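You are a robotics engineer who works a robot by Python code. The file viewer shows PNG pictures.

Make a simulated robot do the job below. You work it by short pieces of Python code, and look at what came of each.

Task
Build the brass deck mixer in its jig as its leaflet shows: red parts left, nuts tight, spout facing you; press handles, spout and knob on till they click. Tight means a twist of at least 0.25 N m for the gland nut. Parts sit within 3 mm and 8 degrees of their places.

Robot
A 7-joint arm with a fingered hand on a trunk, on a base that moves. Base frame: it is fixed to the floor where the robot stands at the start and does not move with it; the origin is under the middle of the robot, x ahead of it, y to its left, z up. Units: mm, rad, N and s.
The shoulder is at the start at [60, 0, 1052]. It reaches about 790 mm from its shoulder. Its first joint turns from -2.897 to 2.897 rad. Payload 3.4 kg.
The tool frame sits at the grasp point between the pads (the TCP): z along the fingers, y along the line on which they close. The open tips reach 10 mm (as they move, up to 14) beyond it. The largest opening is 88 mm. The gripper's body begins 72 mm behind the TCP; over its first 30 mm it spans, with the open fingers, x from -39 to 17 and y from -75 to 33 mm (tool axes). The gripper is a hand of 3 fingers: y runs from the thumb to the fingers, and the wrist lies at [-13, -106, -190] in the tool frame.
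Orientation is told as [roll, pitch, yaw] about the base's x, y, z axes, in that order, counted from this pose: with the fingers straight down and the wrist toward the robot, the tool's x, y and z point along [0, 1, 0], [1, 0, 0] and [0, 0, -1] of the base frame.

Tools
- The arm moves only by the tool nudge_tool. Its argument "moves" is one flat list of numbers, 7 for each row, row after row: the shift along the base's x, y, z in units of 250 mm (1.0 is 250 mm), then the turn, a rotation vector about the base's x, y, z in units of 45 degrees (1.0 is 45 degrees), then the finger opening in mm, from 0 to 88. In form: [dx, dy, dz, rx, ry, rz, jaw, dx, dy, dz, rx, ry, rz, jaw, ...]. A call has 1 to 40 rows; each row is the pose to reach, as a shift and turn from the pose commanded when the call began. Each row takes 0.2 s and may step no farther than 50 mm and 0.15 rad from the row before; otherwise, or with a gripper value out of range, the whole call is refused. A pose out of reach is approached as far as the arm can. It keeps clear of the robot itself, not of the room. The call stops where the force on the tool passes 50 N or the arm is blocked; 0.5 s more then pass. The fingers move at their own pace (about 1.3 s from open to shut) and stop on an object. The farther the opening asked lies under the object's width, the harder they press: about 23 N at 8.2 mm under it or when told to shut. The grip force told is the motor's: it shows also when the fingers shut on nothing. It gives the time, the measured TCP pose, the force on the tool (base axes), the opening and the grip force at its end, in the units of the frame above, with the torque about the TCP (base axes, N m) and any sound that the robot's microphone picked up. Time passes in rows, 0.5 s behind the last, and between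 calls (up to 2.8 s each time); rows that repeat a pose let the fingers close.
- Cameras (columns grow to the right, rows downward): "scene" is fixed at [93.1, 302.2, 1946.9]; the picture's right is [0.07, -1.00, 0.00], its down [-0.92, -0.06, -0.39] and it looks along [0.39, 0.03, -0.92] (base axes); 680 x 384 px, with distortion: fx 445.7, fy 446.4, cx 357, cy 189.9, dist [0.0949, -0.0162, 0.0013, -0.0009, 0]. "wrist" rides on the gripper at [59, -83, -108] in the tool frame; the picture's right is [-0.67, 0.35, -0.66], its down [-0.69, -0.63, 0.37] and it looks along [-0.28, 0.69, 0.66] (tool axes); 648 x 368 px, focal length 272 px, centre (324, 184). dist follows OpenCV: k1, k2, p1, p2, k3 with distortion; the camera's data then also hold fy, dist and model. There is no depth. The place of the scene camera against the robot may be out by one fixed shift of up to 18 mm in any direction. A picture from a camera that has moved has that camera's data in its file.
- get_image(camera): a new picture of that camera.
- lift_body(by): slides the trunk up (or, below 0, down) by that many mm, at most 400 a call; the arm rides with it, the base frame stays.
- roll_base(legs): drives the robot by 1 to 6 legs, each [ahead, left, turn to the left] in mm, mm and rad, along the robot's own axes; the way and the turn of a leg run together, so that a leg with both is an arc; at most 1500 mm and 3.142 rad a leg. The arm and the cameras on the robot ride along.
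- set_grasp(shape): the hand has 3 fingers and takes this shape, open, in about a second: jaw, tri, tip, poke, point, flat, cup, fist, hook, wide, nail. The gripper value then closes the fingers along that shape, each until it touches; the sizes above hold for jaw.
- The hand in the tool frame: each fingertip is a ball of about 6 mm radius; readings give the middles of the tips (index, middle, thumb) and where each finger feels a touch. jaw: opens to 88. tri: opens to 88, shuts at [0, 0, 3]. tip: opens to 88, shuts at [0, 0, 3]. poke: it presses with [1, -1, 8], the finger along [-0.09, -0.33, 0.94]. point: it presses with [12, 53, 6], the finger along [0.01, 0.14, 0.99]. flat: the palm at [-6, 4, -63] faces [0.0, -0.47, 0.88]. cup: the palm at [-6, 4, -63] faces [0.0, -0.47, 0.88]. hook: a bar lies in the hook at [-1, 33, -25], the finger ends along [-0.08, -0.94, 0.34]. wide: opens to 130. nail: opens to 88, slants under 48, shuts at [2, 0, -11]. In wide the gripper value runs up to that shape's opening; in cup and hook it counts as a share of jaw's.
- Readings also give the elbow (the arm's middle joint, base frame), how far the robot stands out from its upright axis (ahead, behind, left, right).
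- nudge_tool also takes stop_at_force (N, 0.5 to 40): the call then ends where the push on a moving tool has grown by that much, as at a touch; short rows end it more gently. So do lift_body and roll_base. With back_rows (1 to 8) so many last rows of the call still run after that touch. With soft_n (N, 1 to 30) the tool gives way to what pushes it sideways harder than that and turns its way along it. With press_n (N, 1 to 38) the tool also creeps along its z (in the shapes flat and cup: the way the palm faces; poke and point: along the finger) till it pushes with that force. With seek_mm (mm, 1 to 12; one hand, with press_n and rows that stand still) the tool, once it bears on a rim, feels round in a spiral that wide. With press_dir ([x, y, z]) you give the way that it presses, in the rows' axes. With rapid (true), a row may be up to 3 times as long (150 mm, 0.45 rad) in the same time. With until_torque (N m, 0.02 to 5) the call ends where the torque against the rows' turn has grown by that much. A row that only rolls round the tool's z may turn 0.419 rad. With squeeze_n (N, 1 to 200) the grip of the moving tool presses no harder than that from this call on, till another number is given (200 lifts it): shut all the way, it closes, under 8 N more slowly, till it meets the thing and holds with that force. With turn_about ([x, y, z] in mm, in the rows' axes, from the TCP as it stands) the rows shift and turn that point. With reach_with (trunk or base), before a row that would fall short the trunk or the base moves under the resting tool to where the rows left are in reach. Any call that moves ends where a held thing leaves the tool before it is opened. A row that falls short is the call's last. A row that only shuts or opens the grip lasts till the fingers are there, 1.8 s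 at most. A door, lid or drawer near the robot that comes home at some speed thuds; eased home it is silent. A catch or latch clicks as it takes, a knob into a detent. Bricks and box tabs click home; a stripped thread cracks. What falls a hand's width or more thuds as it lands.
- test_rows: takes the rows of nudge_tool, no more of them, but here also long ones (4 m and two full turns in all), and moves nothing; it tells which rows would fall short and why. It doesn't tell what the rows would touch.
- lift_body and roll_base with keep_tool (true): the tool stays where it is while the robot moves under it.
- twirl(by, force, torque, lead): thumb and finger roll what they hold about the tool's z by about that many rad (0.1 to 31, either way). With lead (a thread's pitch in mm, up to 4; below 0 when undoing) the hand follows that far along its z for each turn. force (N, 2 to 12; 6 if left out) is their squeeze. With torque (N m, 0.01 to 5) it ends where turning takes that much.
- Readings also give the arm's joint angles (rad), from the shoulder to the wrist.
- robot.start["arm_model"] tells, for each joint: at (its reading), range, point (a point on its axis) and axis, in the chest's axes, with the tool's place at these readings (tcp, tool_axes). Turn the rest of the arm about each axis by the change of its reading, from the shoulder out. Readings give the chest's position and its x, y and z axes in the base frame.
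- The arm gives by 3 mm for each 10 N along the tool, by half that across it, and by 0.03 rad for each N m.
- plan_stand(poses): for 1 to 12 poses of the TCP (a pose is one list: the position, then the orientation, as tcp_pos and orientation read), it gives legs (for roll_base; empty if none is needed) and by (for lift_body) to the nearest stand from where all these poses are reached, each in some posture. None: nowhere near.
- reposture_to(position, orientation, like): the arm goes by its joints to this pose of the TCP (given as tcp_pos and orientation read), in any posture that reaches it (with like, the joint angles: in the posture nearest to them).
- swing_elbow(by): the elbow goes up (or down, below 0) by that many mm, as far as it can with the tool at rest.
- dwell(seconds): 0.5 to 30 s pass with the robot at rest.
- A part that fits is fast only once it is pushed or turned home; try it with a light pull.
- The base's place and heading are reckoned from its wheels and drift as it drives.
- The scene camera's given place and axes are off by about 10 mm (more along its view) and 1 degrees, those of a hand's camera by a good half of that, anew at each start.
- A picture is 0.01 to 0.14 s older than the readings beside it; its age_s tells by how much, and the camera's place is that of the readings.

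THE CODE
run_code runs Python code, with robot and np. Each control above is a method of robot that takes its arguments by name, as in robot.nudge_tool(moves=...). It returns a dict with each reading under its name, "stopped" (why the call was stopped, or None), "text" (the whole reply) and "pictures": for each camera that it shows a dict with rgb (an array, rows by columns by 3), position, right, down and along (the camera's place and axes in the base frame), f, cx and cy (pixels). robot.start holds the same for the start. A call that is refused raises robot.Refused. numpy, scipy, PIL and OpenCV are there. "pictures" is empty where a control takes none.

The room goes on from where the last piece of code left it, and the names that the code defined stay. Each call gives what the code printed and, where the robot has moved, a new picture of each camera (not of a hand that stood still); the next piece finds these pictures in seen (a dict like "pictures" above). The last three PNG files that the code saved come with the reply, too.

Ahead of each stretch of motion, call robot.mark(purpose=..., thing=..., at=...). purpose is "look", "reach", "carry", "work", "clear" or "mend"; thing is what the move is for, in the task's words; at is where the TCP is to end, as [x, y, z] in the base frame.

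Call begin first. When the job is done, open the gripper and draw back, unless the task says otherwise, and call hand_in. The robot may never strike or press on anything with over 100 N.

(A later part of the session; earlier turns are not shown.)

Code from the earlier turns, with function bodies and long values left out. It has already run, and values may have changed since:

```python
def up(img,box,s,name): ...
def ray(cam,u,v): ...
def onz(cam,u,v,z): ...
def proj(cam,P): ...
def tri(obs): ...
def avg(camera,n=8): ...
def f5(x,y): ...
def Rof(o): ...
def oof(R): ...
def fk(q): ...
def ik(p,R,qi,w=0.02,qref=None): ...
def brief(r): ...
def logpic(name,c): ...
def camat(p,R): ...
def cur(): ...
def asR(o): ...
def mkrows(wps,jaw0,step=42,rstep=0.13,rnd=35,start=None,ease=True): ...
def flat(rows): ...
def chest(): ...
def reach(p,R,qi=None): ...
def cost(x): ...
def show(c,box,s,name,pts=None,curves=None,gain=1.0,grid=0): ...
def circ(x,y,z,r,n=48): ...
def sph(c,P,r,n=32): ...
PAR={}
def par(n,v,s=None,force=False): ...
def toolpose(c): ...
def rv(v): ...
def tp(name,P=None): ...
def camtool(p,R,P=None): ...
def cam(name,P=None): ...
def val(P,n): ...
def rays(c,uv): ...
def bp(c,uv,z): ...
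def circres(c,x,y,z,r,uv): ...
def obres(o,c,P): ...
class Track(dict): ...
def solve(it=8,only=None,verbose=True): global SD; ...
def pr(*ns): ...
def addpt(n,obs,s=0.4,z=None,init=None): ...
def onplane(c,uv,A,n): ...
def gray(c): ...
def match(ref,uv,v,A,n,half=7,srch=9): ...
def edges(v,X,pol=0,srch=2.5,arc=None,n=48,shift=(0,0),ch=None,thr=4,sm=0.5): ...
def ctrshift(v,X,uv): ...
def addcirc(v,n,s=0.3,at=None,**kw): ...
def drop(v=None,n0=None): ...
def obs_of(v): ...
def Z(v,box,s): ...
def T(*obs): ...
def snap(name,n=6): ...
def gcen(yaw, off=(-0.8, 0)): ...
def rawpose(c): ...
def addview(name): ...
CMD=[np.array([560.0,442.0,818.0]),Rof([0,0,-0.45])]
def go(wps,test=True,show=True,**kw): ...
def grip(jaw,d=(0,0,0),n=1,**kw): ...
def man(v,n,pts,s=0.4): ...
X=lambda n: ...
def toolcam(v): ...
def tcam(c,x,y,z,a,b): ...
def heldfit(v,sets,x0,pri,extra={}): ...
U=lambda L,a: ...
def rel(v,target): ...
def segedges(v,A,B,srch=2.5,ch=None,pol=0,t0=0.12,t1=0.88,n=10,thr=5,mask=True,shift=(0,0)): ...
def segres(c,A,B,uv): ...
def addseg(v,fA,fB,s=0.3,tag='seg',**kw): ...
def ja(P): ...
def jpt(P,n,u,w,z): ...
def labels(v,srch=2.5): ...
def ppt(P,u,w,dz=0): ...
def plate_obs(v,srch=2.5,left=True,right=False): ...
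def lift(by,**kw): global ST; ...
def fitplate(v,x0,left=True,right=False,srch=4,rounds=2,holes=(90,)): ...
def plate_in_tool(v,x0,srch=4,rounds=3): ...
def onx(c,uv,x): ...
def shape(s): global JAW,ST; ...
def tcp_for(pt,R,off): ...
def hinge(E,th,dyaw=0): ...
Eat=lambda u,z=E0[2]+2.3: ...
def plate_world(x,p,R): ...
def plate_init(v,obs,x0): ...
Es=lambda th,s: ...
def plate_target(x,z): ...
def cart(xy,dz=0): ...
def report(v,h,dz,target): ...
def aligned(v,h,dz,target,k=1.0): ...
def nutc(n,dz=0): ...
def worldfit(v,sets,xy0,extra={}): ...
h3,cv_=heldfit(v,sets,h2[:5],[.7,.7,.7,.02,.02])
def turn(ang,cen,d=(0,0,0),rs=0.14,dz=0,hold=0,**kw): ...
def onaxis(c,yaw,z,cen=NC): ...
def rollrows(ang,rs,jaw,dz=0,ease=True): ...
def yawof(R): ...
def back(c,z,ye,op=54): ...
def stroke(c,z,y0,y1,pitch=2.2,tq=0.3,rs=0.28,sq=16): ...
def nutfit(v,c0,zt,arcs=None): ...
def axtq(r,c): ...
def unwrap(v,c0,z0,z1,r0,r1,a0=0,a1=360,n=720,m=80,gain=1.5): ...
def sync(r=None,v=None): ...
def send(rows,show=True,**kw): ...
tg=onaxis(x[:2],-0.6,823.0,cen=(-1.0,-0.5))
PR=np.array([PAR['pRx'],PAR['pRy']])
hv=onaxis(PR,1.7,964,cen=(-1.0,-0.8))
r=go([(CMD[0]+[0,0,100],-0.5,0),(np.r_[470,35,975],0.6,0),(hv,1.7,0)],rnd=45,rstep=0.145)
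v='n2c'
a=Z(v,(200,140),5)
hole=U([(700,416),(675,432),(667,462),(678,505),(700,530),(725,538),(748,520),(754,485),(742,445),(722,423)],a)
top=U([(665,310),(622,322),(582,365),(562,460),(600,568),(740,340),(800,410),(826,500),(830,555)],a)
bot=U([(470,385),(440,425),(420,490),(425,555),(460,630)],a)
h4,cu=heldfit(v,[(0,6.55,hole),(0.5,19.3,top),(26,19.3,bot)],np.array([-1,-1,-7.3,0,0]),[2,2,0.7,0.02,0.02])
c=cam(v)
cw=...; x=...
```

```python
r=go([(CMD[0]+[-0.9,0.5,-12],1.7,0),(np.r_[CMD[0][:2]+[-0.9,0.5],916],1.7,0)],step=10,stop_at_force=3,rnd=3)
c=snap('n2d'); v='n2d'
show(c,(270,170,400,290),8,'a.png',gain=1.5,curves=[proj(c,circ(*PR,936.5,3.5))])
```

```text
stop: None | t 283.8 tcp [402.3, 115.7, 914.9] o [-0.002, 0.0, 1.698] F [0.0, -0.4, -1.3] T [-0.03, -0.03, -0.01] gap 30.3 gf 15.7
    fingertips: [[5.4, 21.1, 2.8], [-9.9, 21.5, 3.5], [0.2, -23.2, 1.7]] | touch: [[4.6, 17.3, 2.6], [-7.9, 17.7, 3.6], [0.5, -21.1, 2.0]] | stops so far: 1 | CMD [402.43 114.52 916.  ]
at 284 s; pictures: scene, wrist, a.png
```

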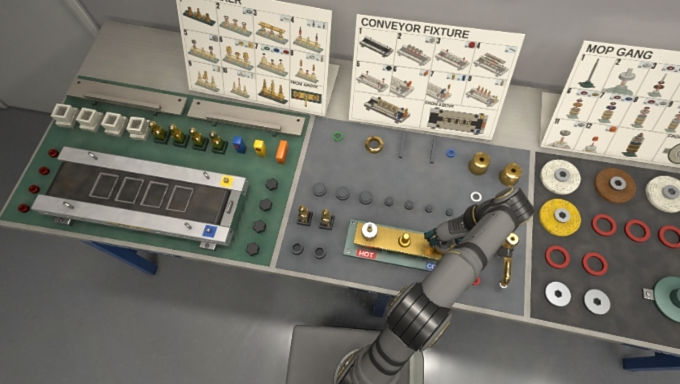

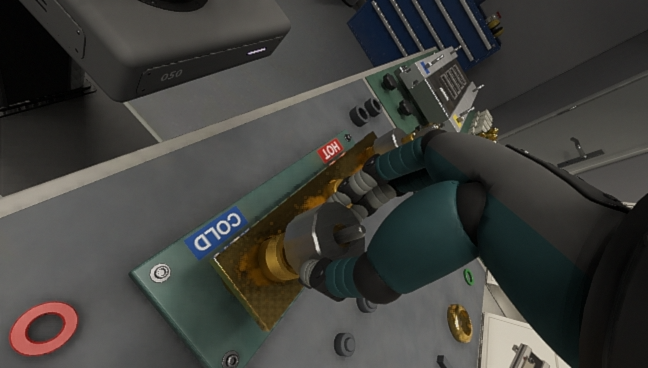

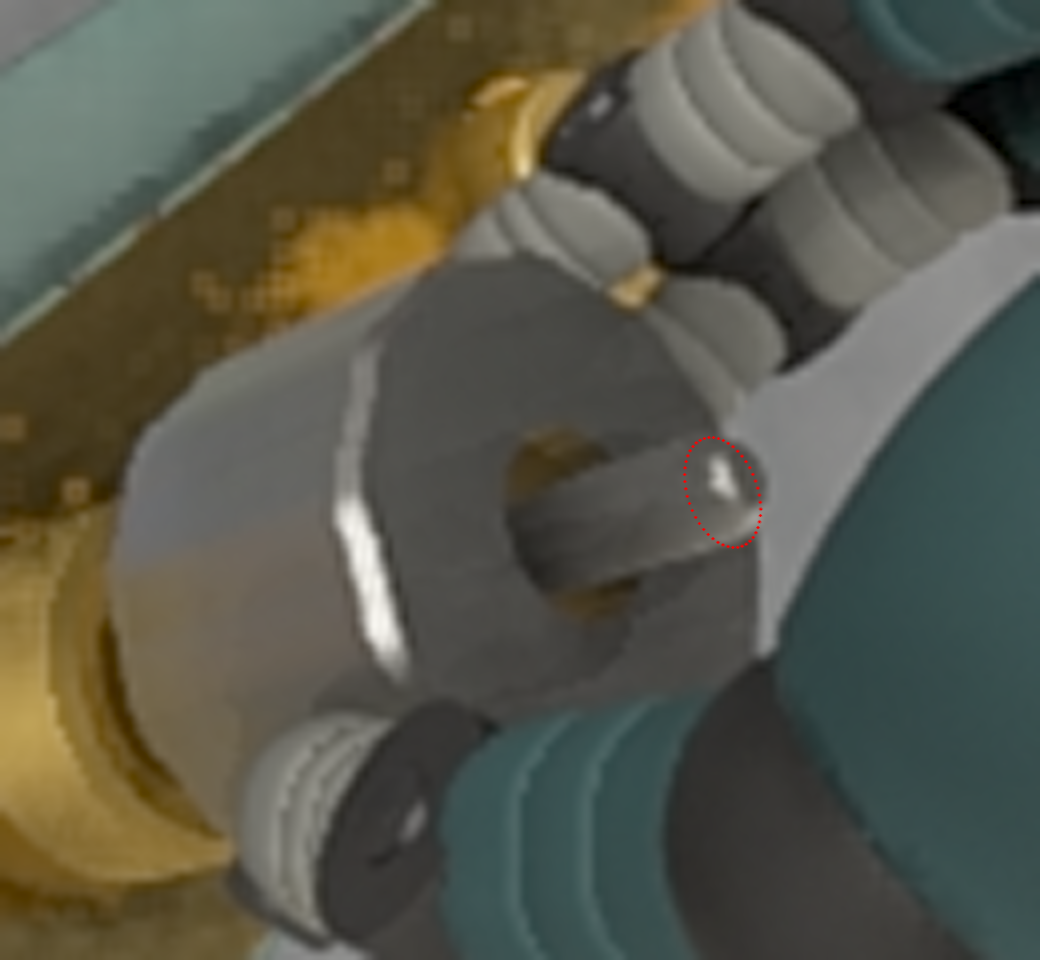

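```python
r=go([(CMD[0]+[0,0,-17],1.7,0)],step=2.5,stop_at_force=3.5)
c=snap('n2e'); show(c,(270,170,400,290),8,'a.png',gain=1.5)
```

```text
stop: stopped in row 8: the force on the tool changed by as much as was asked; the commanded pose now lies on the row's line, as far along as the tool got | t 286.2 tcp [402.5, 115.0, 900.5] o [-0.002, 0.0, 1.698] F [1.5, -0.5, -0.4] T [-0.01, 0.03, -0.01] gap 30.3 gf 16.2
    fingertips: [[5.0, 19.4, 1.9], [-9.9, 21.5, 3.5], [-0.3, -25.5, 3.3]] | touch: [[4.4, 17.0, 2.3], [-7.5, 17.0, 2.4], [0.1, -21.7, 2.9]] | stops so far: 1 | CMD [402.43 114.52 900.48]
at 286 s; pictures: scene, wrist, a.png
```

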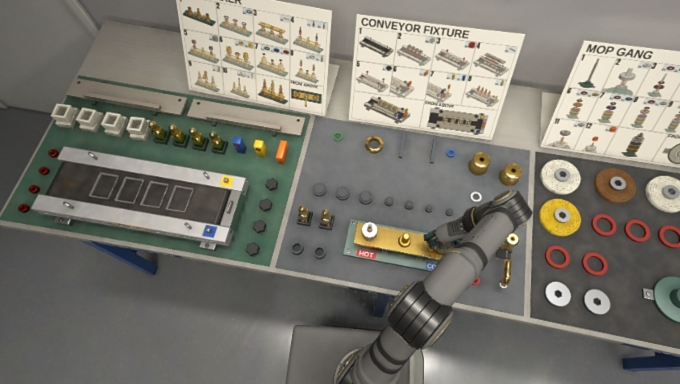

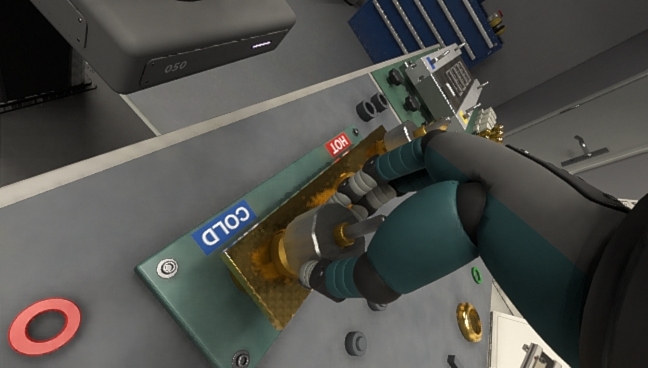

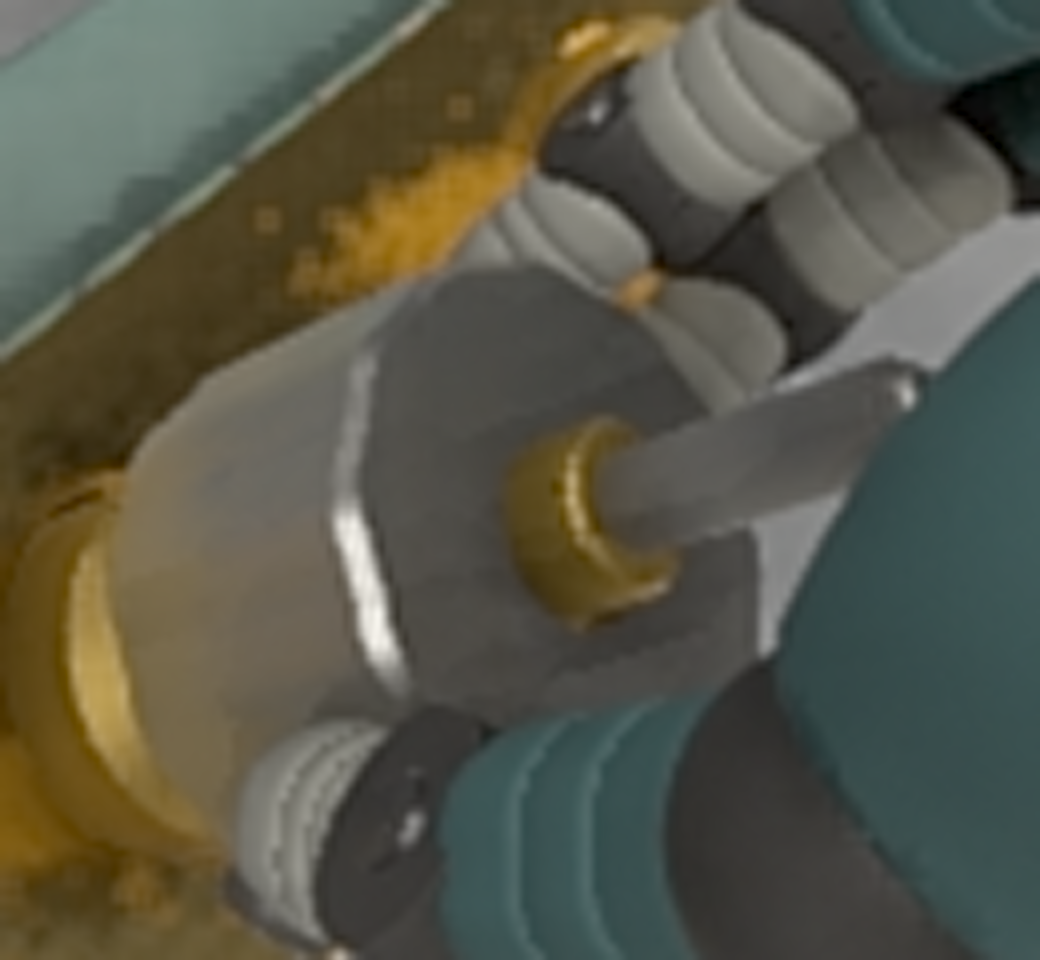

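```python
robot.mark(purpose='work',thing='right gland nut',at=[PR[0],PR[1],900])
r=turn(-2.1,(-1.5,-1.3),rs=0.145,press_n=4,until_torque=0.25)
c=snap('n2f'); show(c,(270,170,400,290),8,'a.png',gain=1.5,curves=[proj(c,circ(*PR,908.5,19.3))]); print(r["joints allow a turn about the tool's z of"])
```

```text
stop: None | t 290.2 tcp [405.2, 114.5, 900.9] o [0.002, -0.002, -0.399] F [2.7, -1.0, 2.7] T [-0.01, -0.03, 0.02] gap 30.3 gf 16.5
    fingertips: [[4.8, 21.3, 3.0], [-9.9, 21.5, 3.5], [1.5, -24.3, 1.5]] | touch: [[3.5, 17.3, 2.7], [-7.8, 18.3, 2.3], [-0.4, -20.0, 3.1]] | stops so far: 1 | CMD [405.86 114.3  900.9 ]
[3.142, -2.967]
at 290 s; pictures: scene, wrist, a.png
```

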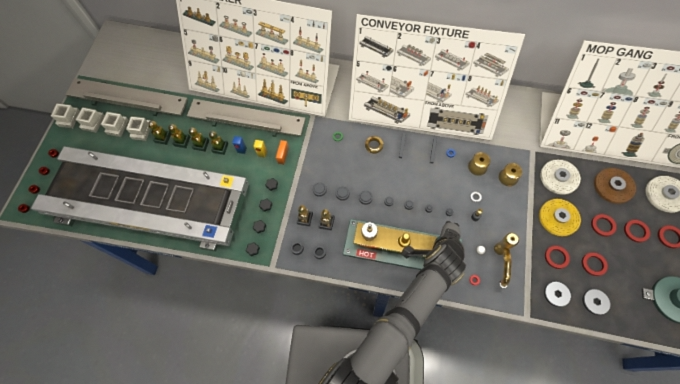

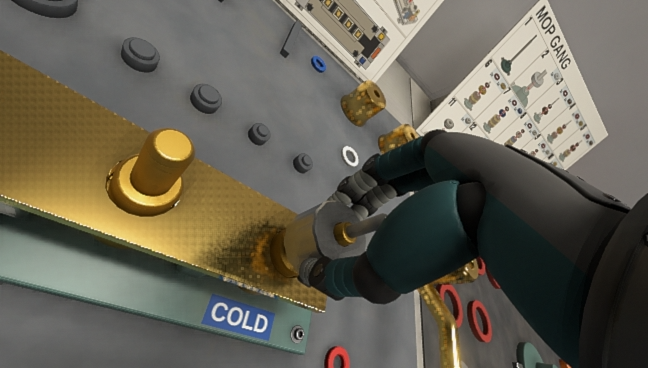

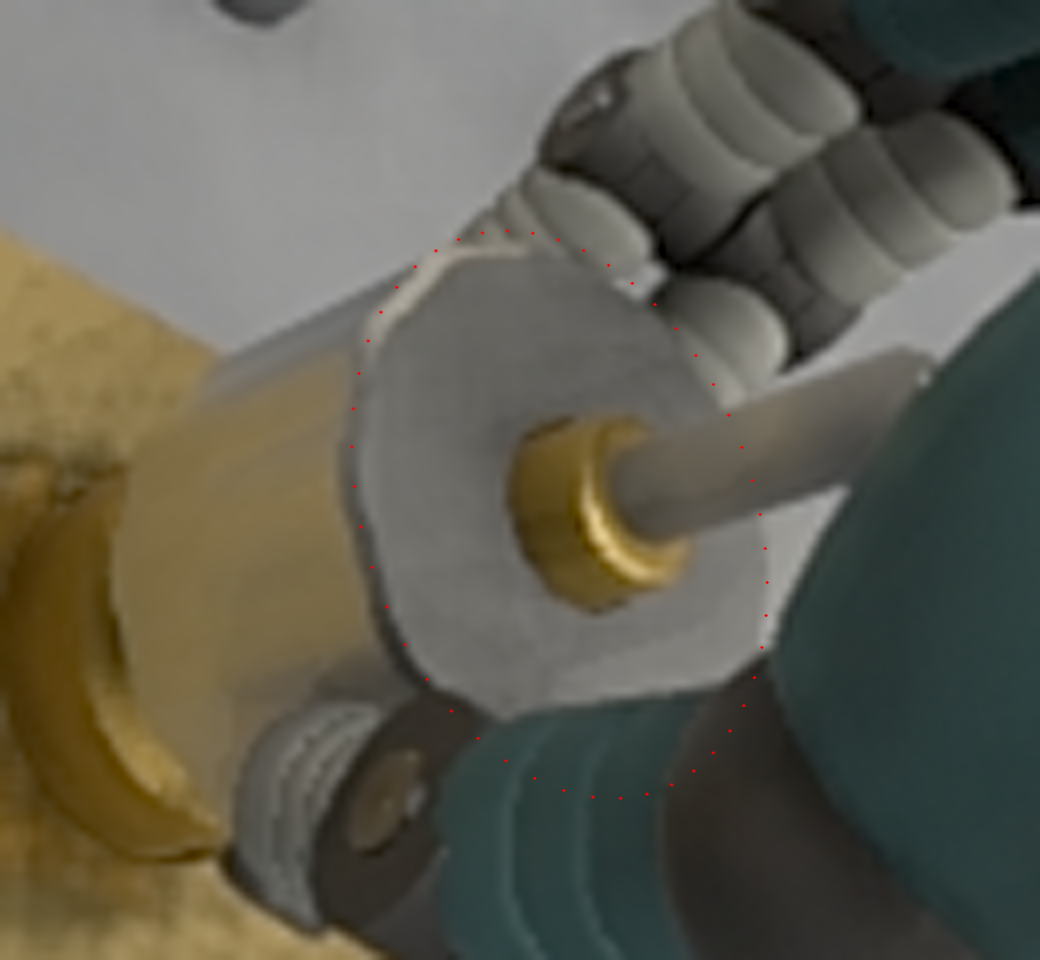

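```python
PRc=np.array([404.3,113.5])
t=go([(np.r_[PRc,900.5],y,52) for y in (0.5,1.4,2.25)],test='only',rstep=0.145)
z=901.2
for k in range(4):
    r=stroke(PRc,z,2.25,-0.45,pitch=2.0); z=CMD[0][2]
    if r['stopped'] or abs(r['wrist_force'][2])>8 or np.hypot(*r['wrist_force'][:2])>8: break
c=snap('n2g'); show(c,(270,170,400,290),8,'a.png',gain=1.5,curves=[proj(c,circ(*PR,908.5-3.4,19.3)),proj(c,circ(*PR,912.5,5.6))])
```

```text
TEST: 20 every row is in reach
fingertips at the last pose, as now bent (base frame): [[387.0, 127.0, 896.0], [399.0, 137.0, 896.0], [419.0, 95.0, 897.0]]
stop: None | t 294.3 tcp [405.3, 114.7, 899.5] o [-0.001, 0.002, 2.253] F [-0.3, 0.8, -0.2] T [0.0, 0.0, -0.01] gap 52.6 gf 0.0
    fingertips: [[5.3, 32.5, 3.9], [-8.7, 31.9, 3.1], [-0.4, -33.2, 1.9]] | stops so far: 1 | CMD [404.3 113.5 901.2]
stop: None | t 298.1 tcp [403.9, 112.6, 898.2] o [0.0, -0.003, -0.444] F [1.6, -1.3, 0.6] T [0.03, 0.0, 0.02] gap 31.0 gf 16.0
    fingertips: [[6.0, 22.8, 4.2], [-9.7, 20.9, 2.6], [-0.4, -23.2, 1.6]] | touch: [[5.2, 20.0, 3.6], [-8.7, 18.2, 3.1], [0.9, -20.2, 2.0]] | stops so far: 1 | CMD [404.3  113.5  900.34]
stop: None | t 301.6 tcp [404.6, 112.4, 899.8] o [-0.001, 0.004, 2.253] F [0.1, -0.1, -0.2] T [0.03, -0.02, -0.01] gap 52.5 gf 0.0
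    fingertips: [[5.9, 31.6, 3.4], [-8.8, 31.8, 4.0], [0.2, -32.9, 2.5]] | stops so far: 1 | CMD [404.3  113.5  900.34]
stop: None | t 305.3 tcp [404.3, 113.3, 897.5] o [0.004, 0.0, -0.451] F [-0.6, 1.2, 0.3] T [0.01, -0.01, 0.01] gap 31.6 gf 16.0
    fingertips: [[4.5, 23.1, 3.3], [-9.3, 22.1, 2.9], [-0.3, -23.0, 2.5]] | touch: [[3.6, 19.9, 3.0], [-8.6, 17.9, 3.0], [0.2, -20.2, 2.4]] | stops so far: 1 | CMD [404.3  113.5  899.48]
stop: None | t 308.9 tcp [404.3, 113.3, 897.4] o [-0.004, -0.001, 2.251] F [-0.3, -0.5, 1.1] T [0.0, -0.01, 0.02] gap 51.0 gf 0.0
    fingertips: [[4.3, 32.1, 3.8], [-9.4, 32.7, 3.1], [-0.2, -32.6, 2.6]] | stops so far: 1 | CMD [404.3  113.5  899.48]
stop: None | t 312.6 tcp [403.7, 113.2, 897.3] o [0.001, -0.004, -0.447] F [2.0, -1.9, 1.0] T [0.0, -0.02, 0.03] gap 31.3 gf 15.6
    fingertips: [[5.7, 23.2, 2.4], [-9.7, 21.0, 3.1], [1.2, -23.6, 2.3]] | touch: [[4.7, 20.6, 3.8], [-7.7, 17.5, 3.2], [0.1, -20.0, 1.5]] | stops so far: 1 | CMD [404.3  113.5  898.62]
stop: None | t 316.1 tcp [403.8, 113.2, 896.4] o [-0.002, 0.001, 2.253] F [-0.4, -0.4, 0.0] T [0.02, 0.01, 0.01] gap 53.0 gf 0.1
    fingertips: [[5.6, 32.0, 3.8], [-8.8, 32.4, 4.1], [0.1, -32.5, 3.2]] | stops so far: 1 | CMD [404.3  113.5  898.62]
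stop: None | t 319.8 tcp [404.5, 113.0, 894.9] o [0.001, -0.003, -0.448] F [2.4, -1.5, -0.2] T [-0.01, -0.01, 0.02] gap 31.3 gf 13.5
    fingertips: [[4.7, 23.1, 2.8], [-9.1, 21.4, 3.7], [0.6, -23.0, 2.2]] | touch: [[3.3, 19.6, 3.2], [-7.6, 17.7, 3.8], [1.4, -20.0, 1.9]] | stops so far: 1 | CMD [404.3  113.5  897.76]
at 320 s; pictures: scene, wrist, a.png
```

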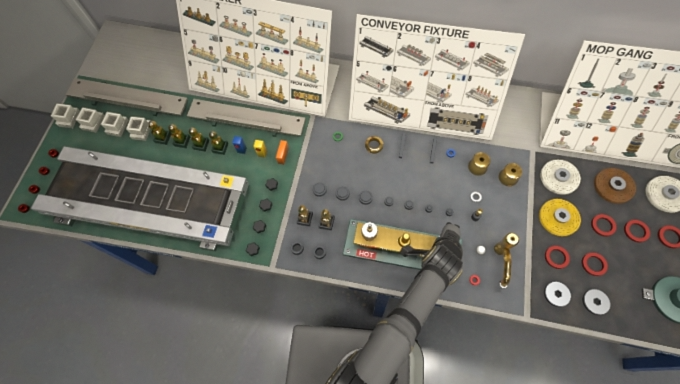

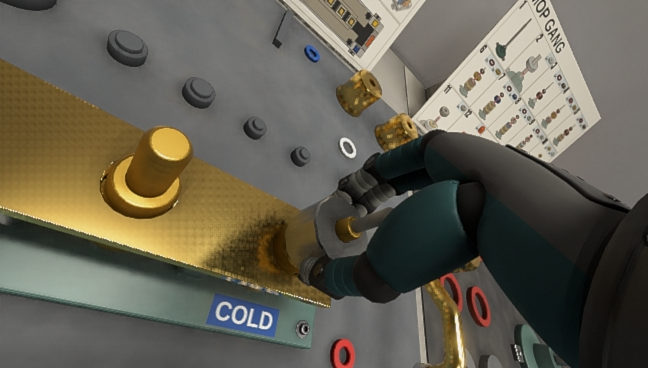

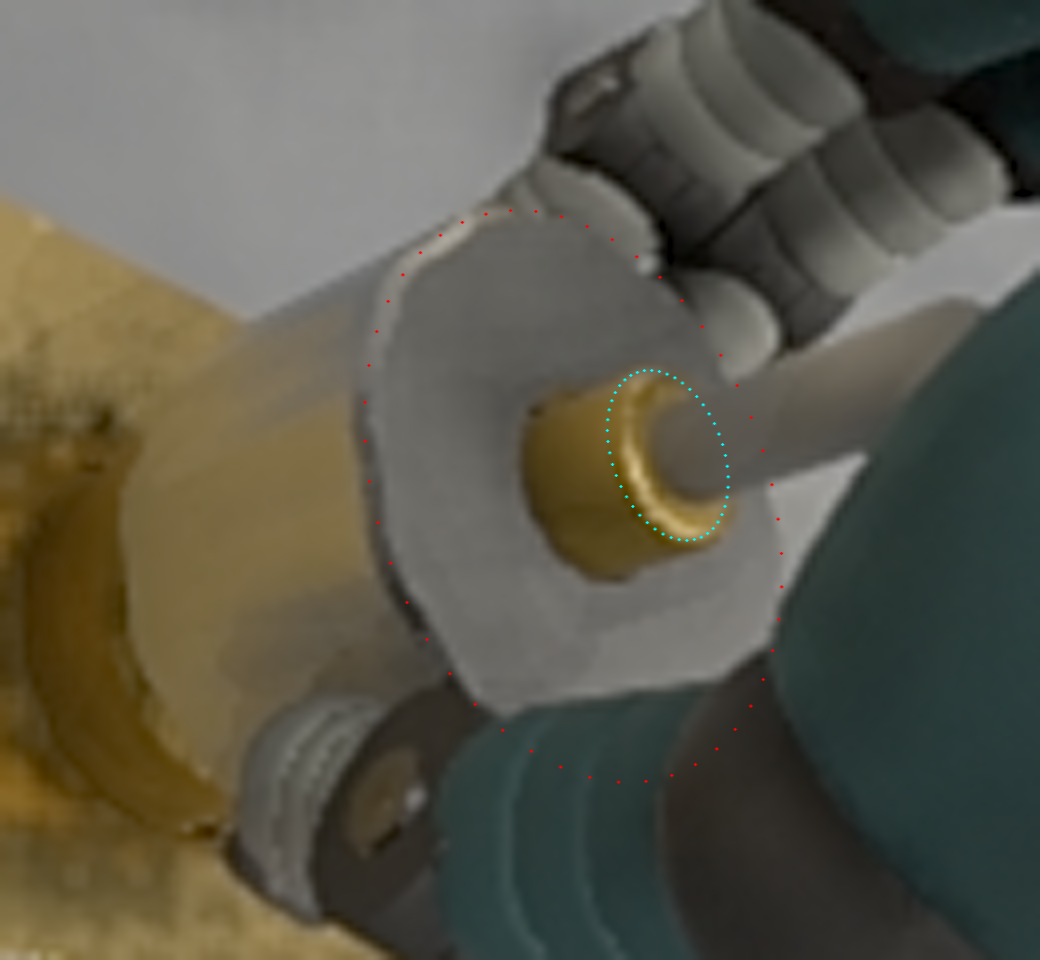

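```python
CMD[0][2]-=1.6; z=CMD[0][2]+0.8
for k in range(7):
    late=k>=3
    r=stroke(PRc,z,2.25,-0.45,pitch=2.0,sq=200 if late else 16,tq=0.33 if late else 0.3,rs=0.22 if late else 0.28); z=CMD[0][2]
    if r['stopped'] or abs(r['wrist_force'][2])>8 or np.hypot(*r['wrist_force'][:2])>7 or r['ft_torque'][2]>0.15: break
print(k,axtq(r,PRc))
c=snap('n2h'); show(c,(270,170,400,290),8,'a.png',gain=1.5,curves=[proj(c,circ(*PR,901.2,19.3)),proj(c,circ(*PR,912.5,5.6))])
```

```text
stop: None | t 323.4 tcp [404.7, 114.8, 897.1] o [0.0, -0.004, 2.253] F [-0.9, 0.0, 1.6] T [0.02, 0.0, 0.02] gap 52.0 gf 0.0
    fingertips: [[4.8, 31.7, 4.7], [-9.0, 31.9, 4.5], [0.7, -32.4, 2.0]] | stops so far: 1 | CMD [404.3  113.5  896.96]
stop: None | t 327.1 tcp [404.9, 113.5, 895.9] o [0.001, -0.002, -0.443] F [1.9, -1.4, -0.8] T [0.02, 0.03, 0.01] gap 31.3 gf 12.8
    fingertips: [[4.7, 21.7, 3.0], [-9.2, 21.4, 4.5], [0.6, -24.3, 2.4]] | touch: [[5.5, 19.6, 3.1], [-8.1, 18.5, 3.3], [-0.2, -20.4, 1.3]] | stops so far: 1 | CMD [404.3 113.5 896.1]
stop: None | t 330.8 tcp [404.9, 113.0, 895.0] o [-0.001, 0.002, 2.25] F [0.5, 0.5, 0.3] T [-0.02, 0.0, 0.0] gap 52.0 gf 0.1
    fingertips: [[4.6, 31.8, 4.6], [-9.6, 33.0, 3.9], [-0.4, -32.6, 2.4]] | stops so far: 1 | CMD [404.3 113.5 896.1]
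stop: None | t 334.6 tcp [404.2, 112.4, 894.3] o [0.001, -0.004, -0.445] F [2.1, -0.7, 0.4] T [-0.03, -0.02, 0.05] gap 29.8 gf 16.2
    fingertips: [[4.8, 22.5, 4.1], [-11.0, 22.6, 4.2], [1.2, -23.3, 3.3]] | touch: [[4.1, 19.8, 4.5], [-7.7, 18.2, 3.7], [1.0, -19.8, 2.8]] | stops so far: 1 | CMD [404.3  113.5  895.24]
stop: None | t 338.3 tcp [404.6, 113.3, 895.5] o [0.0, 0.003, 2.252] F [0.7, -0.4, -0.2] T [0.02, -0.04, -0.01] gap 51.9 gf 0.1
    fingertips: [[5.3, 32.1, 4.1], [-8.7, 31.5, 4.3], [0.2, -32.8, 2.4]] | stops so far: 1 | CMD [404.3  113.5  895.24]
stop: None | t 342.0 tcp [405.8, 112.8, 894.3] o [0.001, -0.001, -0.448] F [3.1, -1.0, 0.9] T [0.0, 0.0, 0.05] gap 30.9 gf 16.2
    fingertips: [[5.8, 21.9, 2.8], [-9.6, 20.1, 3.3], [0.2, -23.7, 2.0]] | touch: [[4.8, 18.5, 3.6], [-7.7, 17.7, 2.4], [-0.4, -19.5, 1.9]] | stops so far: 1 | CMD [404.3  113.5  894.38]
stop: None | t 345.9 tcp [404.7, 115.3, 895.2] o [-0.003, 0.001, 2.253] F [-0.6, -0.5, 0.2] T [0.01, -0.02, 0.03] gap 51.5 gf 0.0
    fingertips: [[5.1, 30.8, 3.3], [-8.8, 33.0, 3.7], [0.2, -33.1, 1.2]] | stops so far: 1 | CMD [404.3  113.5  894.38]
stop: None | t 350.6 tcp [404.9, 112.8, 893.4] o [0.005, -0.003, -0.456] F [-0.8, -2.3, -0.1] T [-0.04, -0.02, 0.06] gap 29.6 gf 23.2
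    fingertips: [[5.4, 22.2, 3.1], [-9.8, 20.9, 3.2], [0.1, -22.6, 2.1]] | touch: [[4.9, 20.0, 3.4], [-7.9, 17.8, 2.7], [-0.1, -20.5, 2.1]] | stops so far: 1 | CMD [404.3  113.5  893.52]
stop: None | t 354.0 tcp [404.7, 114.1, 891.7] o [-0.002, 0.004, 2.25] F [0.6, -0.5, -0.2] T [0.01, 0.05, 0.02] gap 51.7 gf 0.1
    fingertips: [[4.9, 31.6, 3.3], [-9.4, 32.1, 3.9], [-0.3, -33.4, 1.5]] | stops so far: 1 | CMD [404.3  113.5  893.52]
stop: stopped in row 15: the torque grew by the amount asked; the commanded pose is now the measured one | t 358.7 tcp [406.6, 116.7, 892.1] o [0.008, -0.005, -0.434] F [2.4, 0.3, -0.7] T [-0.02, -0.01, 0.35] gap 29.0 gf 23.2
    fingertips: [[5.7, 21.3, 2.7], [-9.8, 22.3, 2.6], [-4.0, -23.1, 2.3]] | touch: [[4.5, 18.6, 3.6], [-8.3, 18.8, 3.7], [-4.7, -19.7, 2.6]] | stops so far: 1 | CMD [404.3  113.5  892.67]
   !! tool is off the commanded pose by [ 1.94  3.16 -0.36]
4 0.34301
at 359 s; pictures: scene, wrist, a.png
```

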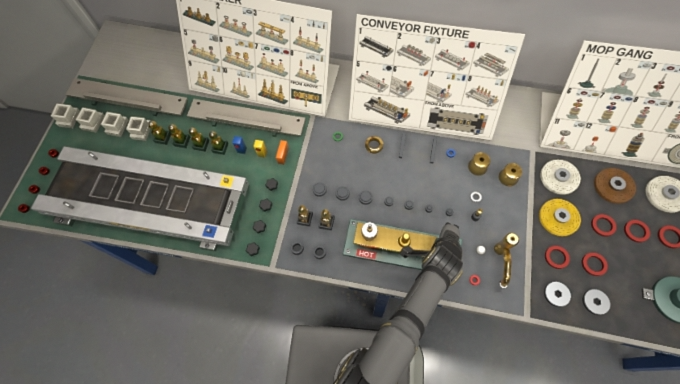

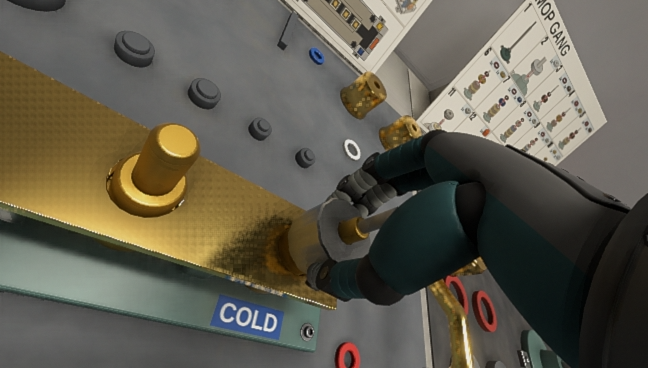

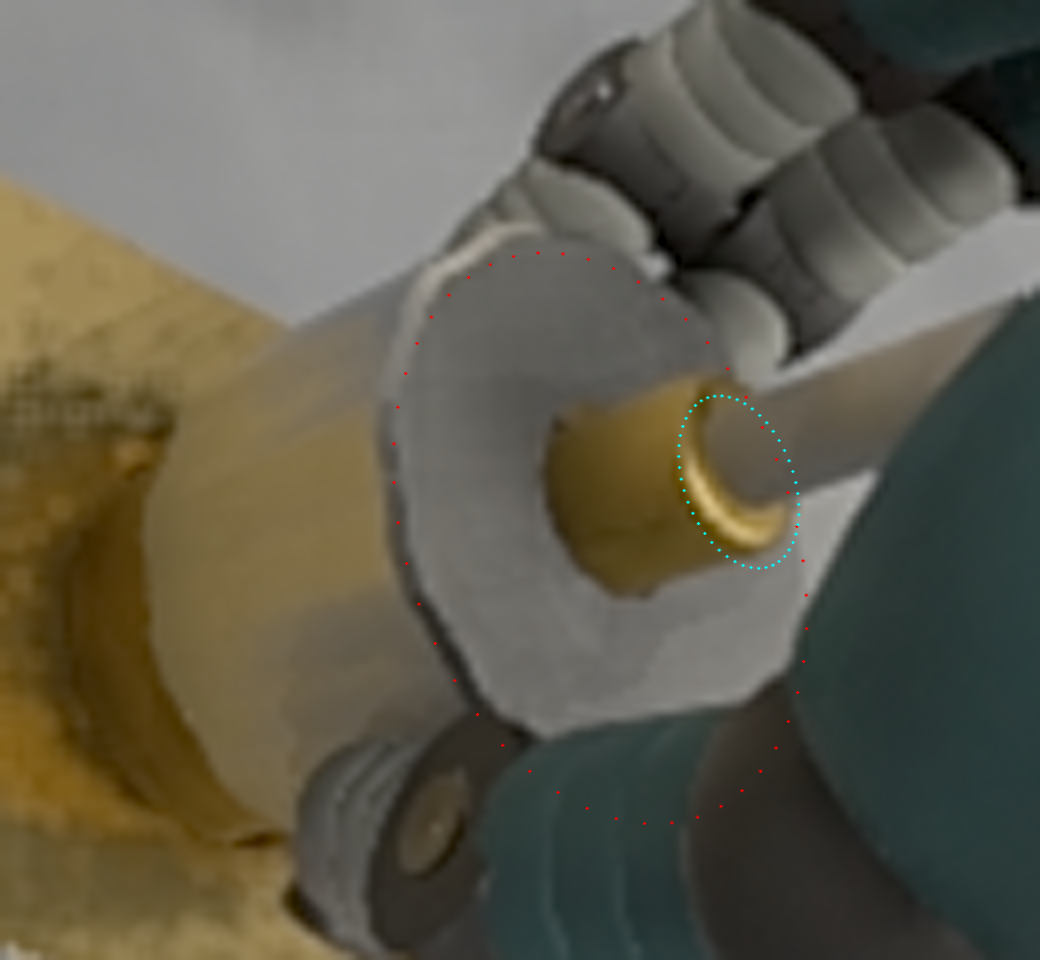

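```python
print({k:round(PAR[k],1) for k in PAR if k.startswith(('sh','ring','br','green','blue','red','white','h1','h2','spout','rod','knob')) and '_' not in k})
show(cam('n2a'),(120,0,350,200),6,'a.png',gain=1.2,grid=20)
show(cam('n2b'),(130,0,390,180),5,'b.png',gain=1.2,grid=20)
```

```text
{'br': np.float64(-0.0), 'greenx': np.float64(732.7), 'greeny': np.float64(404.4), 'greenz': np.float64(806.1), 'shz': np.float64(849.1), 'shr': np.float64(22.0), 'bluex': np.float64(703.0), 'bluey': np.float64(76.1), 'bluez': np.float64(808.1), 'sh1x': np.float64(669.7), 'sh1y': np.float64(-0.7), 'shrz': np.float64(848.7), 'sh2x': np.float64(641.1), 'sh2y': np.float64(-83.6), 'spoutx': np.float64(428.5), 'spouty': np.float64(-50.3), 'spoutz': np.float64(906.8), 'knobx': np.float64(422.1), 'knoby': np.float64(1.5), 'knobz': np.float64(822.4), 'whitex': np.float64(574.3), 'whitey': np.float64(6.8), 'whitez': np.float64(807.9), 'redx': np.float64(344.4), 'redy': np.float64(17.6), 'redz': np.float64(808.1), 'rodx': np.float64(513.2), 'rody': np.float64(13.4), 'rodz': np.float64(865.6)}
at 359 s; pictures: a.png, b.png
```

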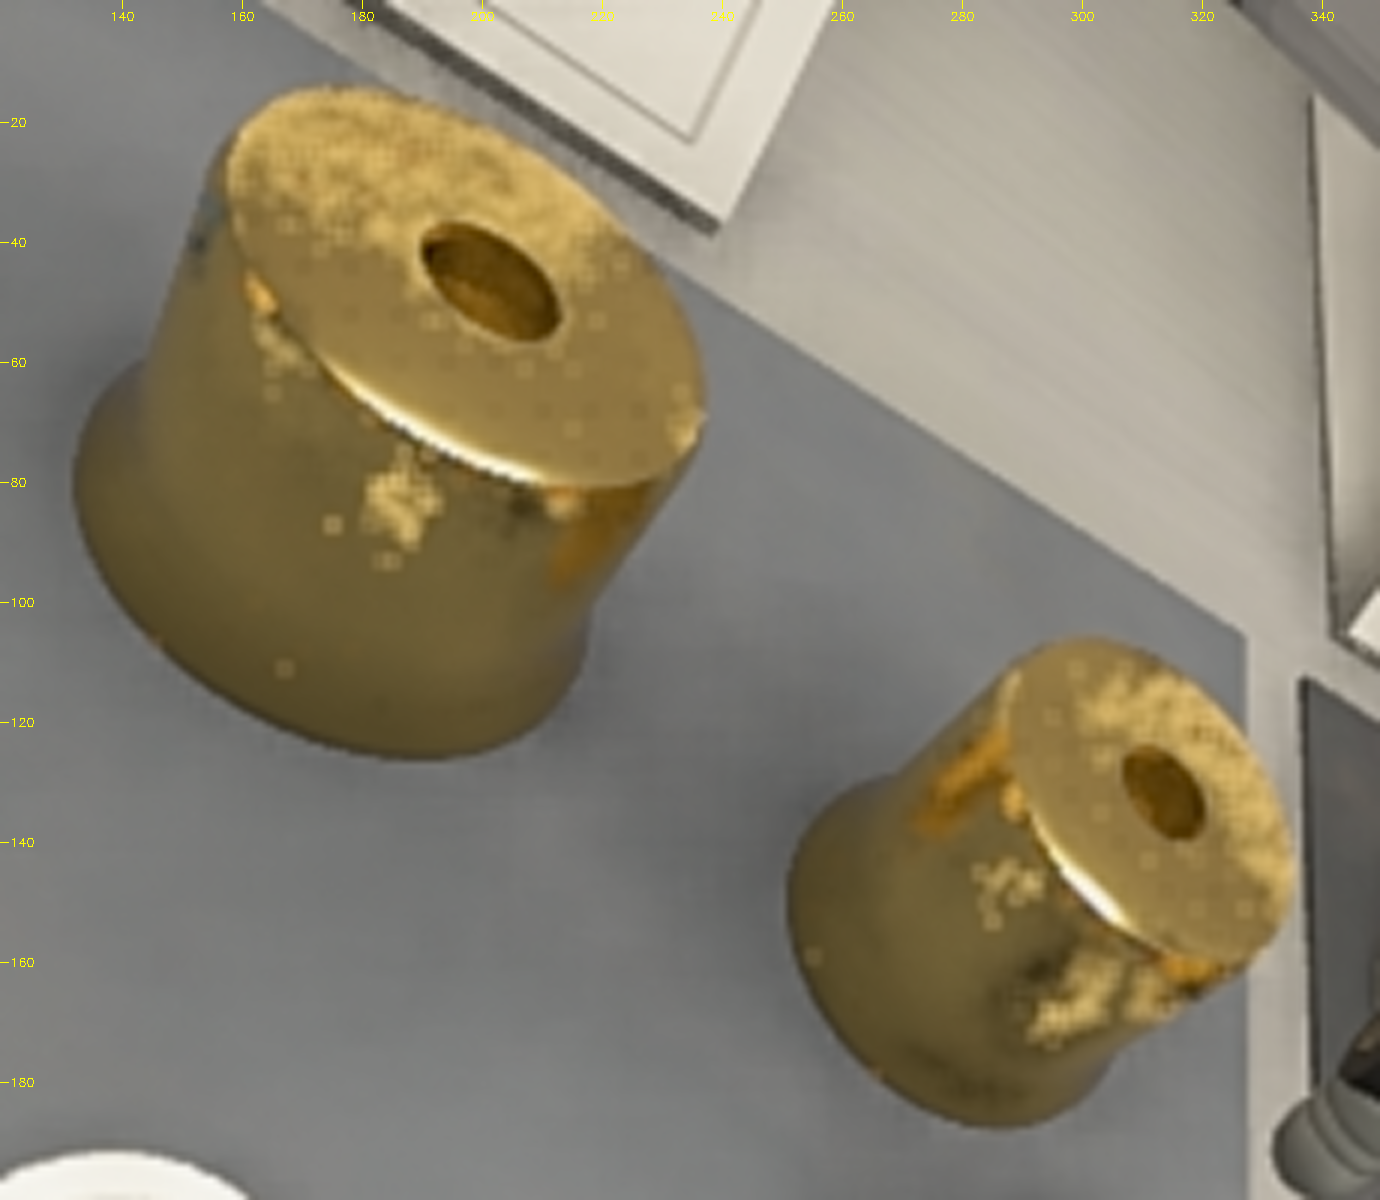

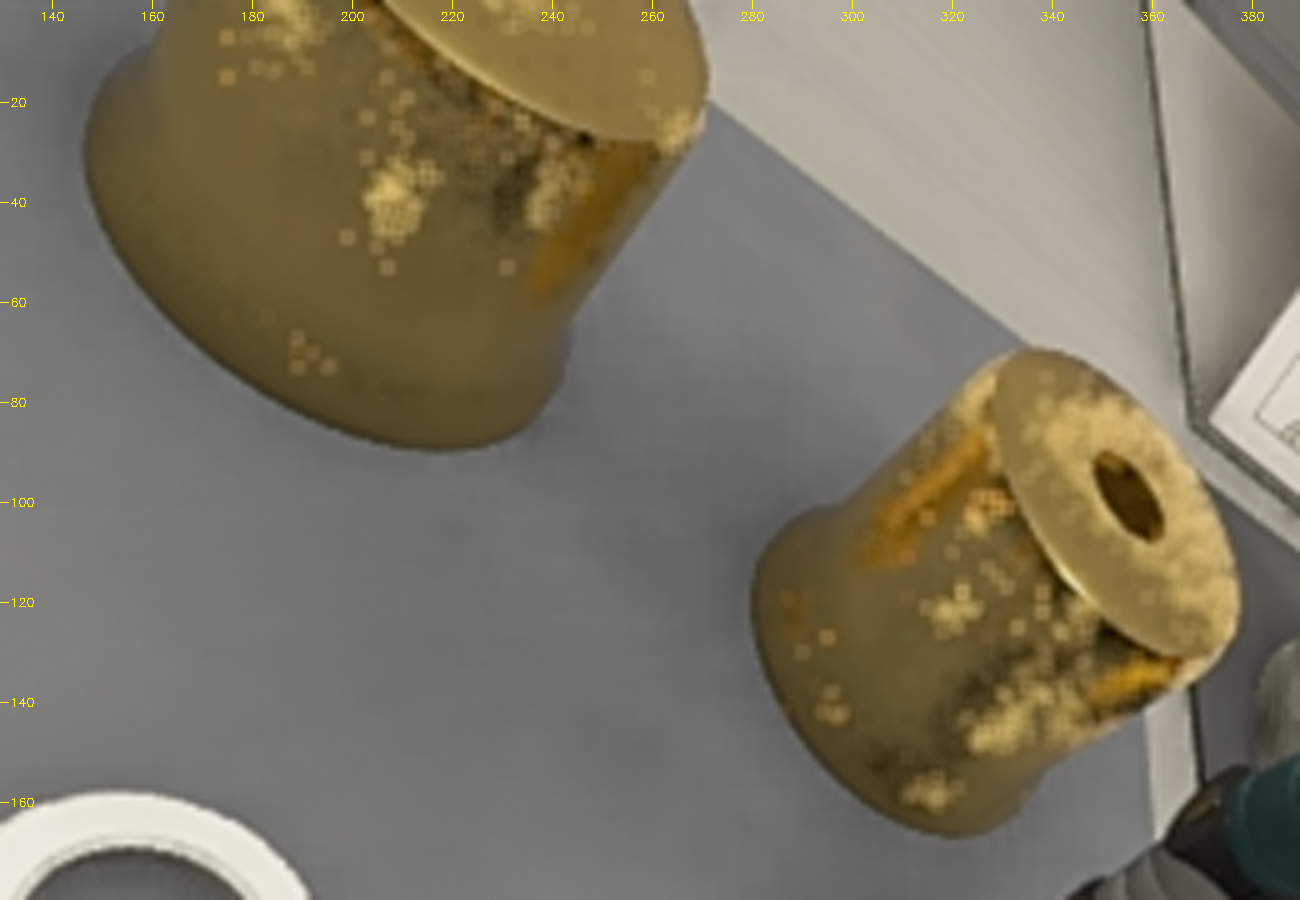

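```python
par('shrh',6.5,1.5); par('shrb',27,3); par('shzb',804.8,0.7)
a=Z('n2a',(120,0),6); b=Z('n2b',(130,0),5)
man('n2a',('sh1x','sh1y','shz','shrh'),[a(*q) for q in [(420,255),(435,228),(465,222),(520,250),(555,295),(558,330),(525,342),(470,320),(432,283)]])
man('n2a',('sh2x','sh2y','shz','shrh'),[a(*q) for q in [(1122,775),(1135,750),(1160,746),(1192,772),(1206,810),(1195,836),(1168,836),(1135,808)]])
man('n2b',('sh2x','sh2y','shz','shrh'),[b(*q) for q in [(1092,468),(1105,451),(1130,460),(1157,495),(1166,528),(1152,542),(1125,527),(1102,497)]])
man('n2a',('sh1x','sh1y','shrz','shr'),[a(*q) for q in [(270,102),(340,86),(440,105),(550,165),(640,243),(695,335),(706,410)]])
man('n2a',('sh2x','sh2y','shrz','shr'),[a(*q) for q in [(1040,646),(1090,636),(1160,657),(1230,720),(1280,800),(1295,880)]])
man('n2b',('sh2x','sh2y','shrz','shr'),[b(*q) for q in [(1030,349),(1080,360),(1140,407),(1200,485),(1232,560),(1240,610)]])
man('n2a',('sh1x','sh1y','shzb','shrb'),[a(*q) for q in [(74,490),(100,575),(160,648),(250,715),(340,752),(430,760),(510,740)]])
man('n2a',('sh2x','sh2y','shzb','shrb'),[a(*q) for q in [(790,880),(795,955),(835,1030),(900,1095),(970,1127),(1030,1126)]])
man('n2b',('sh1x','sh1y','shzb','shrb'),[b(*q) for q in [(85,170),(115,255),(190,342),(290,410),(380,445),(450,452),(510,437)]])
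man('n2b',('sh2x','sh2y','shzb','shrb'),[b(*q) for q in [(752,590),(762,660),(805,740),(870,808),(940,836),(980,833)]])
man('n2a',('n2x','n2y','nutz','shrh'),[]) if False else None
solve(5,verbose=True); pr('sh1x','sh1y','sh2x','sh2y','shz','shrz','shr','shrh','shrb','shzb')
c=cam('n2a'); cu=[proj(c,circ(PAR[s+'x'],PAR[s+'y'],PAR[z],PAR[r_])) for s in('sh1','sh2') for z,r_ in(('shz','shrh'),('shrz','shr'),('shzb','shrb'))]+[proj(c,circ(PAR[s+'x'],PAR[s+'y'],820,23.5)) for s in('sh1','sh2')]
show(c,(120,0,350,200),6,'a.png',gain=1.2,curves=cu)
```

```text
chi 309.1 n 302
 big Pnear circ ('g1x', 'g1y', 'gz', 'bossr') 4.6
 big N62 circ ('g2x', 'g2y', 'gz', 'bossr') 4.5
 big g3near circ ('g2x', 'g2y', 'tierz', 'tierr') 4.8
sh1x=667.5±0.6  sh1y=0.2079±0.48  sh2x=640.8±0.6  sh2y=-83.03±0.63  shz=850.3±0.6  shrz=849.6±0.6  shr=22.08±0.07  shrh=6.621±0.084  shrb=26.89±0.19  shzb=804.4±0.6
at 359 s; pictures: a.png
```

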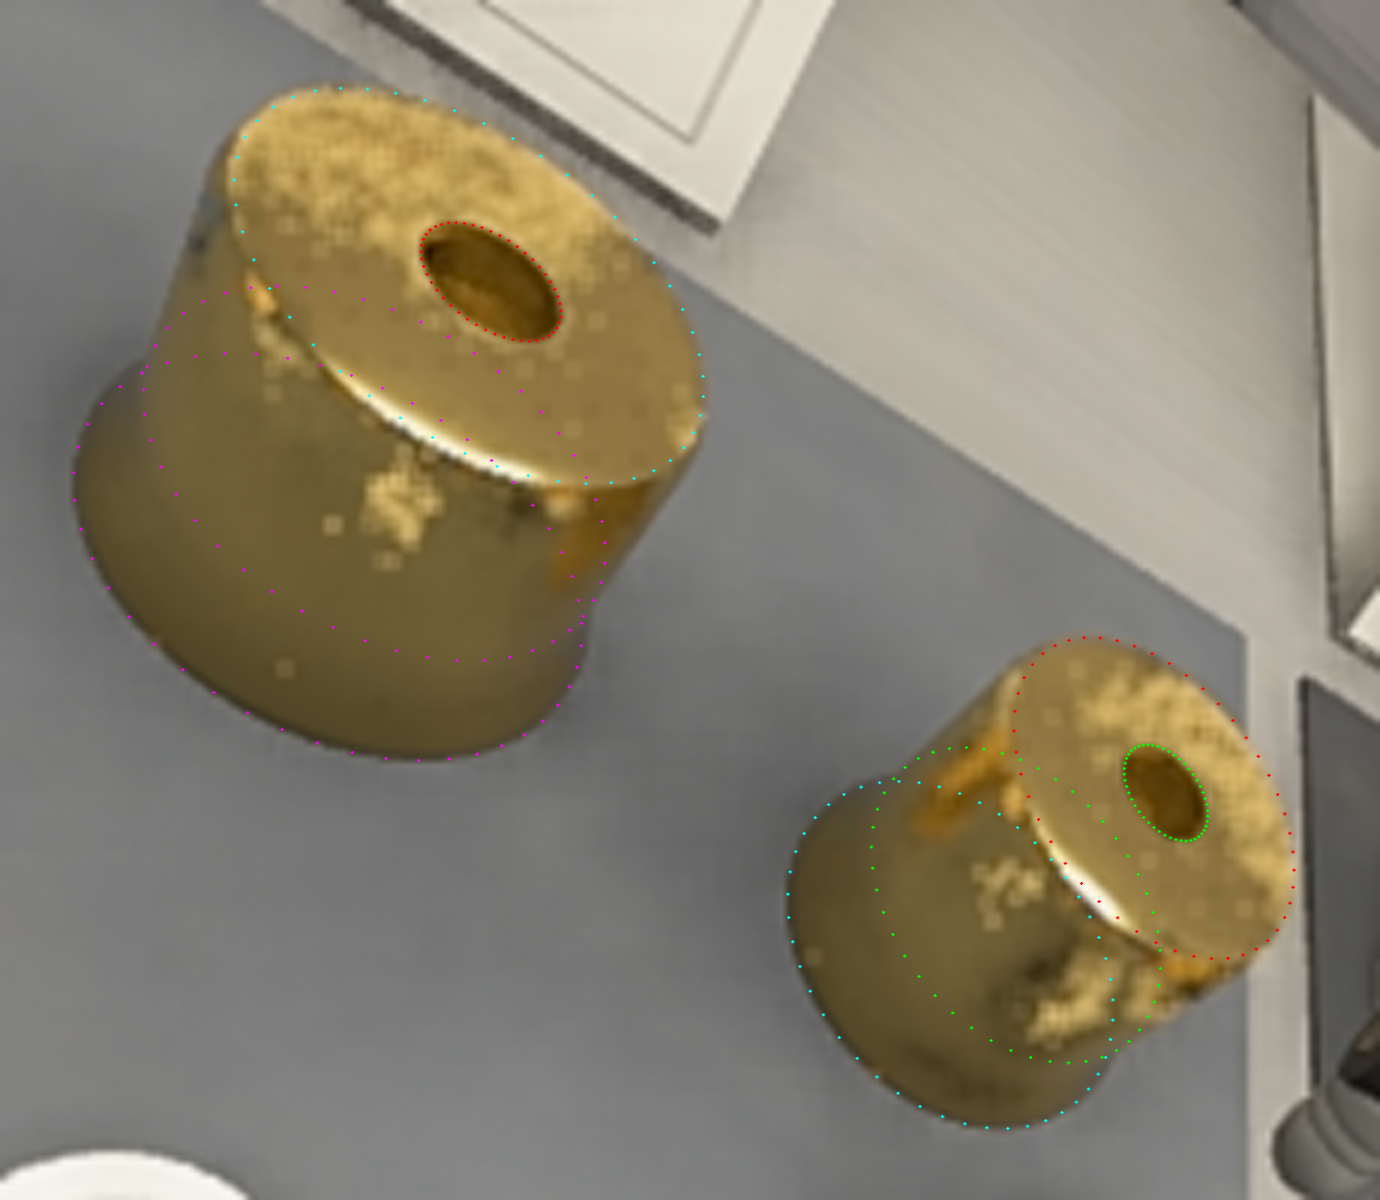

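```python
CMD[0]=np.array([406.0,116.0,892.4]); CMD[1]=Rof([0.005,-0.004,-0.434])
SH2=np.array([PAR['sh2x'],PAR['sh2y']]); SH1=np.array([PAR['sh1x'],PAR['sh1y']])
hv=onaxis(SH2,-0.58,872,cen=(-1.5,-0.5))
wp=[(np.r_[CMD[0][:2],965],-0.45,58),(np.r_[560,-15,945],-0.55,62),(hv+[0,0,35],-0.58,62),(hv,-0.58,62)]
go(wp+[(hv-[0,0,32],-0.58,62)],test='only',rnd=30)
robot.mark(purpose='clear',thing='right gland nut',at=[PR[0],PR[1],965])
r=grip(56,squeeze_n=16)
robot.mark(purpose='reach',thing='right cover',at=[SH2[0],SH2[1],842])
r=go(wp,rnd=30)
c=snap('s2a'); print(tp('s2a')[0],oof(tp('s2a')[1]))
def covercurves(c,xy,zt): return [proj(c,circ(*xy,zt,6.6)),proj(c,circ(*xy,zt-0.7,22.1)),proj(c,circ(*xy,zt-45.9,26.9))]
show(c,(200,150,400,330),5,'a.png',curves=covercurves(c,SH2,850.3))
```

```text
TEST: 12 every row is in reach
fingertips at the last pose, as now bent (base frame): [[663.0, -89.0, 837.0], [655.0, -103.0, 836.0], [620.0, -73.0, 838.0]]
stop: None | t 360.1 tcp [405.2, 115.0, 890.6] o [0.006, -0.003, -0.444] F [-0.8, 0.1, -0.4] T [-0.01, -0.02, 0.01] gap 54.9 gf 0.1
    mean force: [0.48, 0.34, -0.2] | fingertips: [[5.1, 34.0, 3.5], [-9.7, 33.5, 3.9], [-1.8, -35.2, 1.9]] | stops so far: 1 | CMD [406.  116.  892.4]
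stop: None | t 363.1 tcp [640.9, -83.0, 870.9] o [0.004, 0.004, -0.591] F [0.8, 0.4, 1.4] T [0.0, 0.0, 0.0] gap 61.7 gf 0.1
    fingertips: [[4.8, 36.2, 4.5], [-9.0, 37.7, 4.6], [0.8, -36.7, 2.3]] | stops so far: 1 | CMD [642.08 -82.05 872.  ]
[640.61 -82.87 870.96] [ 0.    0.   -0.59]
at 363 s; pictures: scene, wrist, a.png
```

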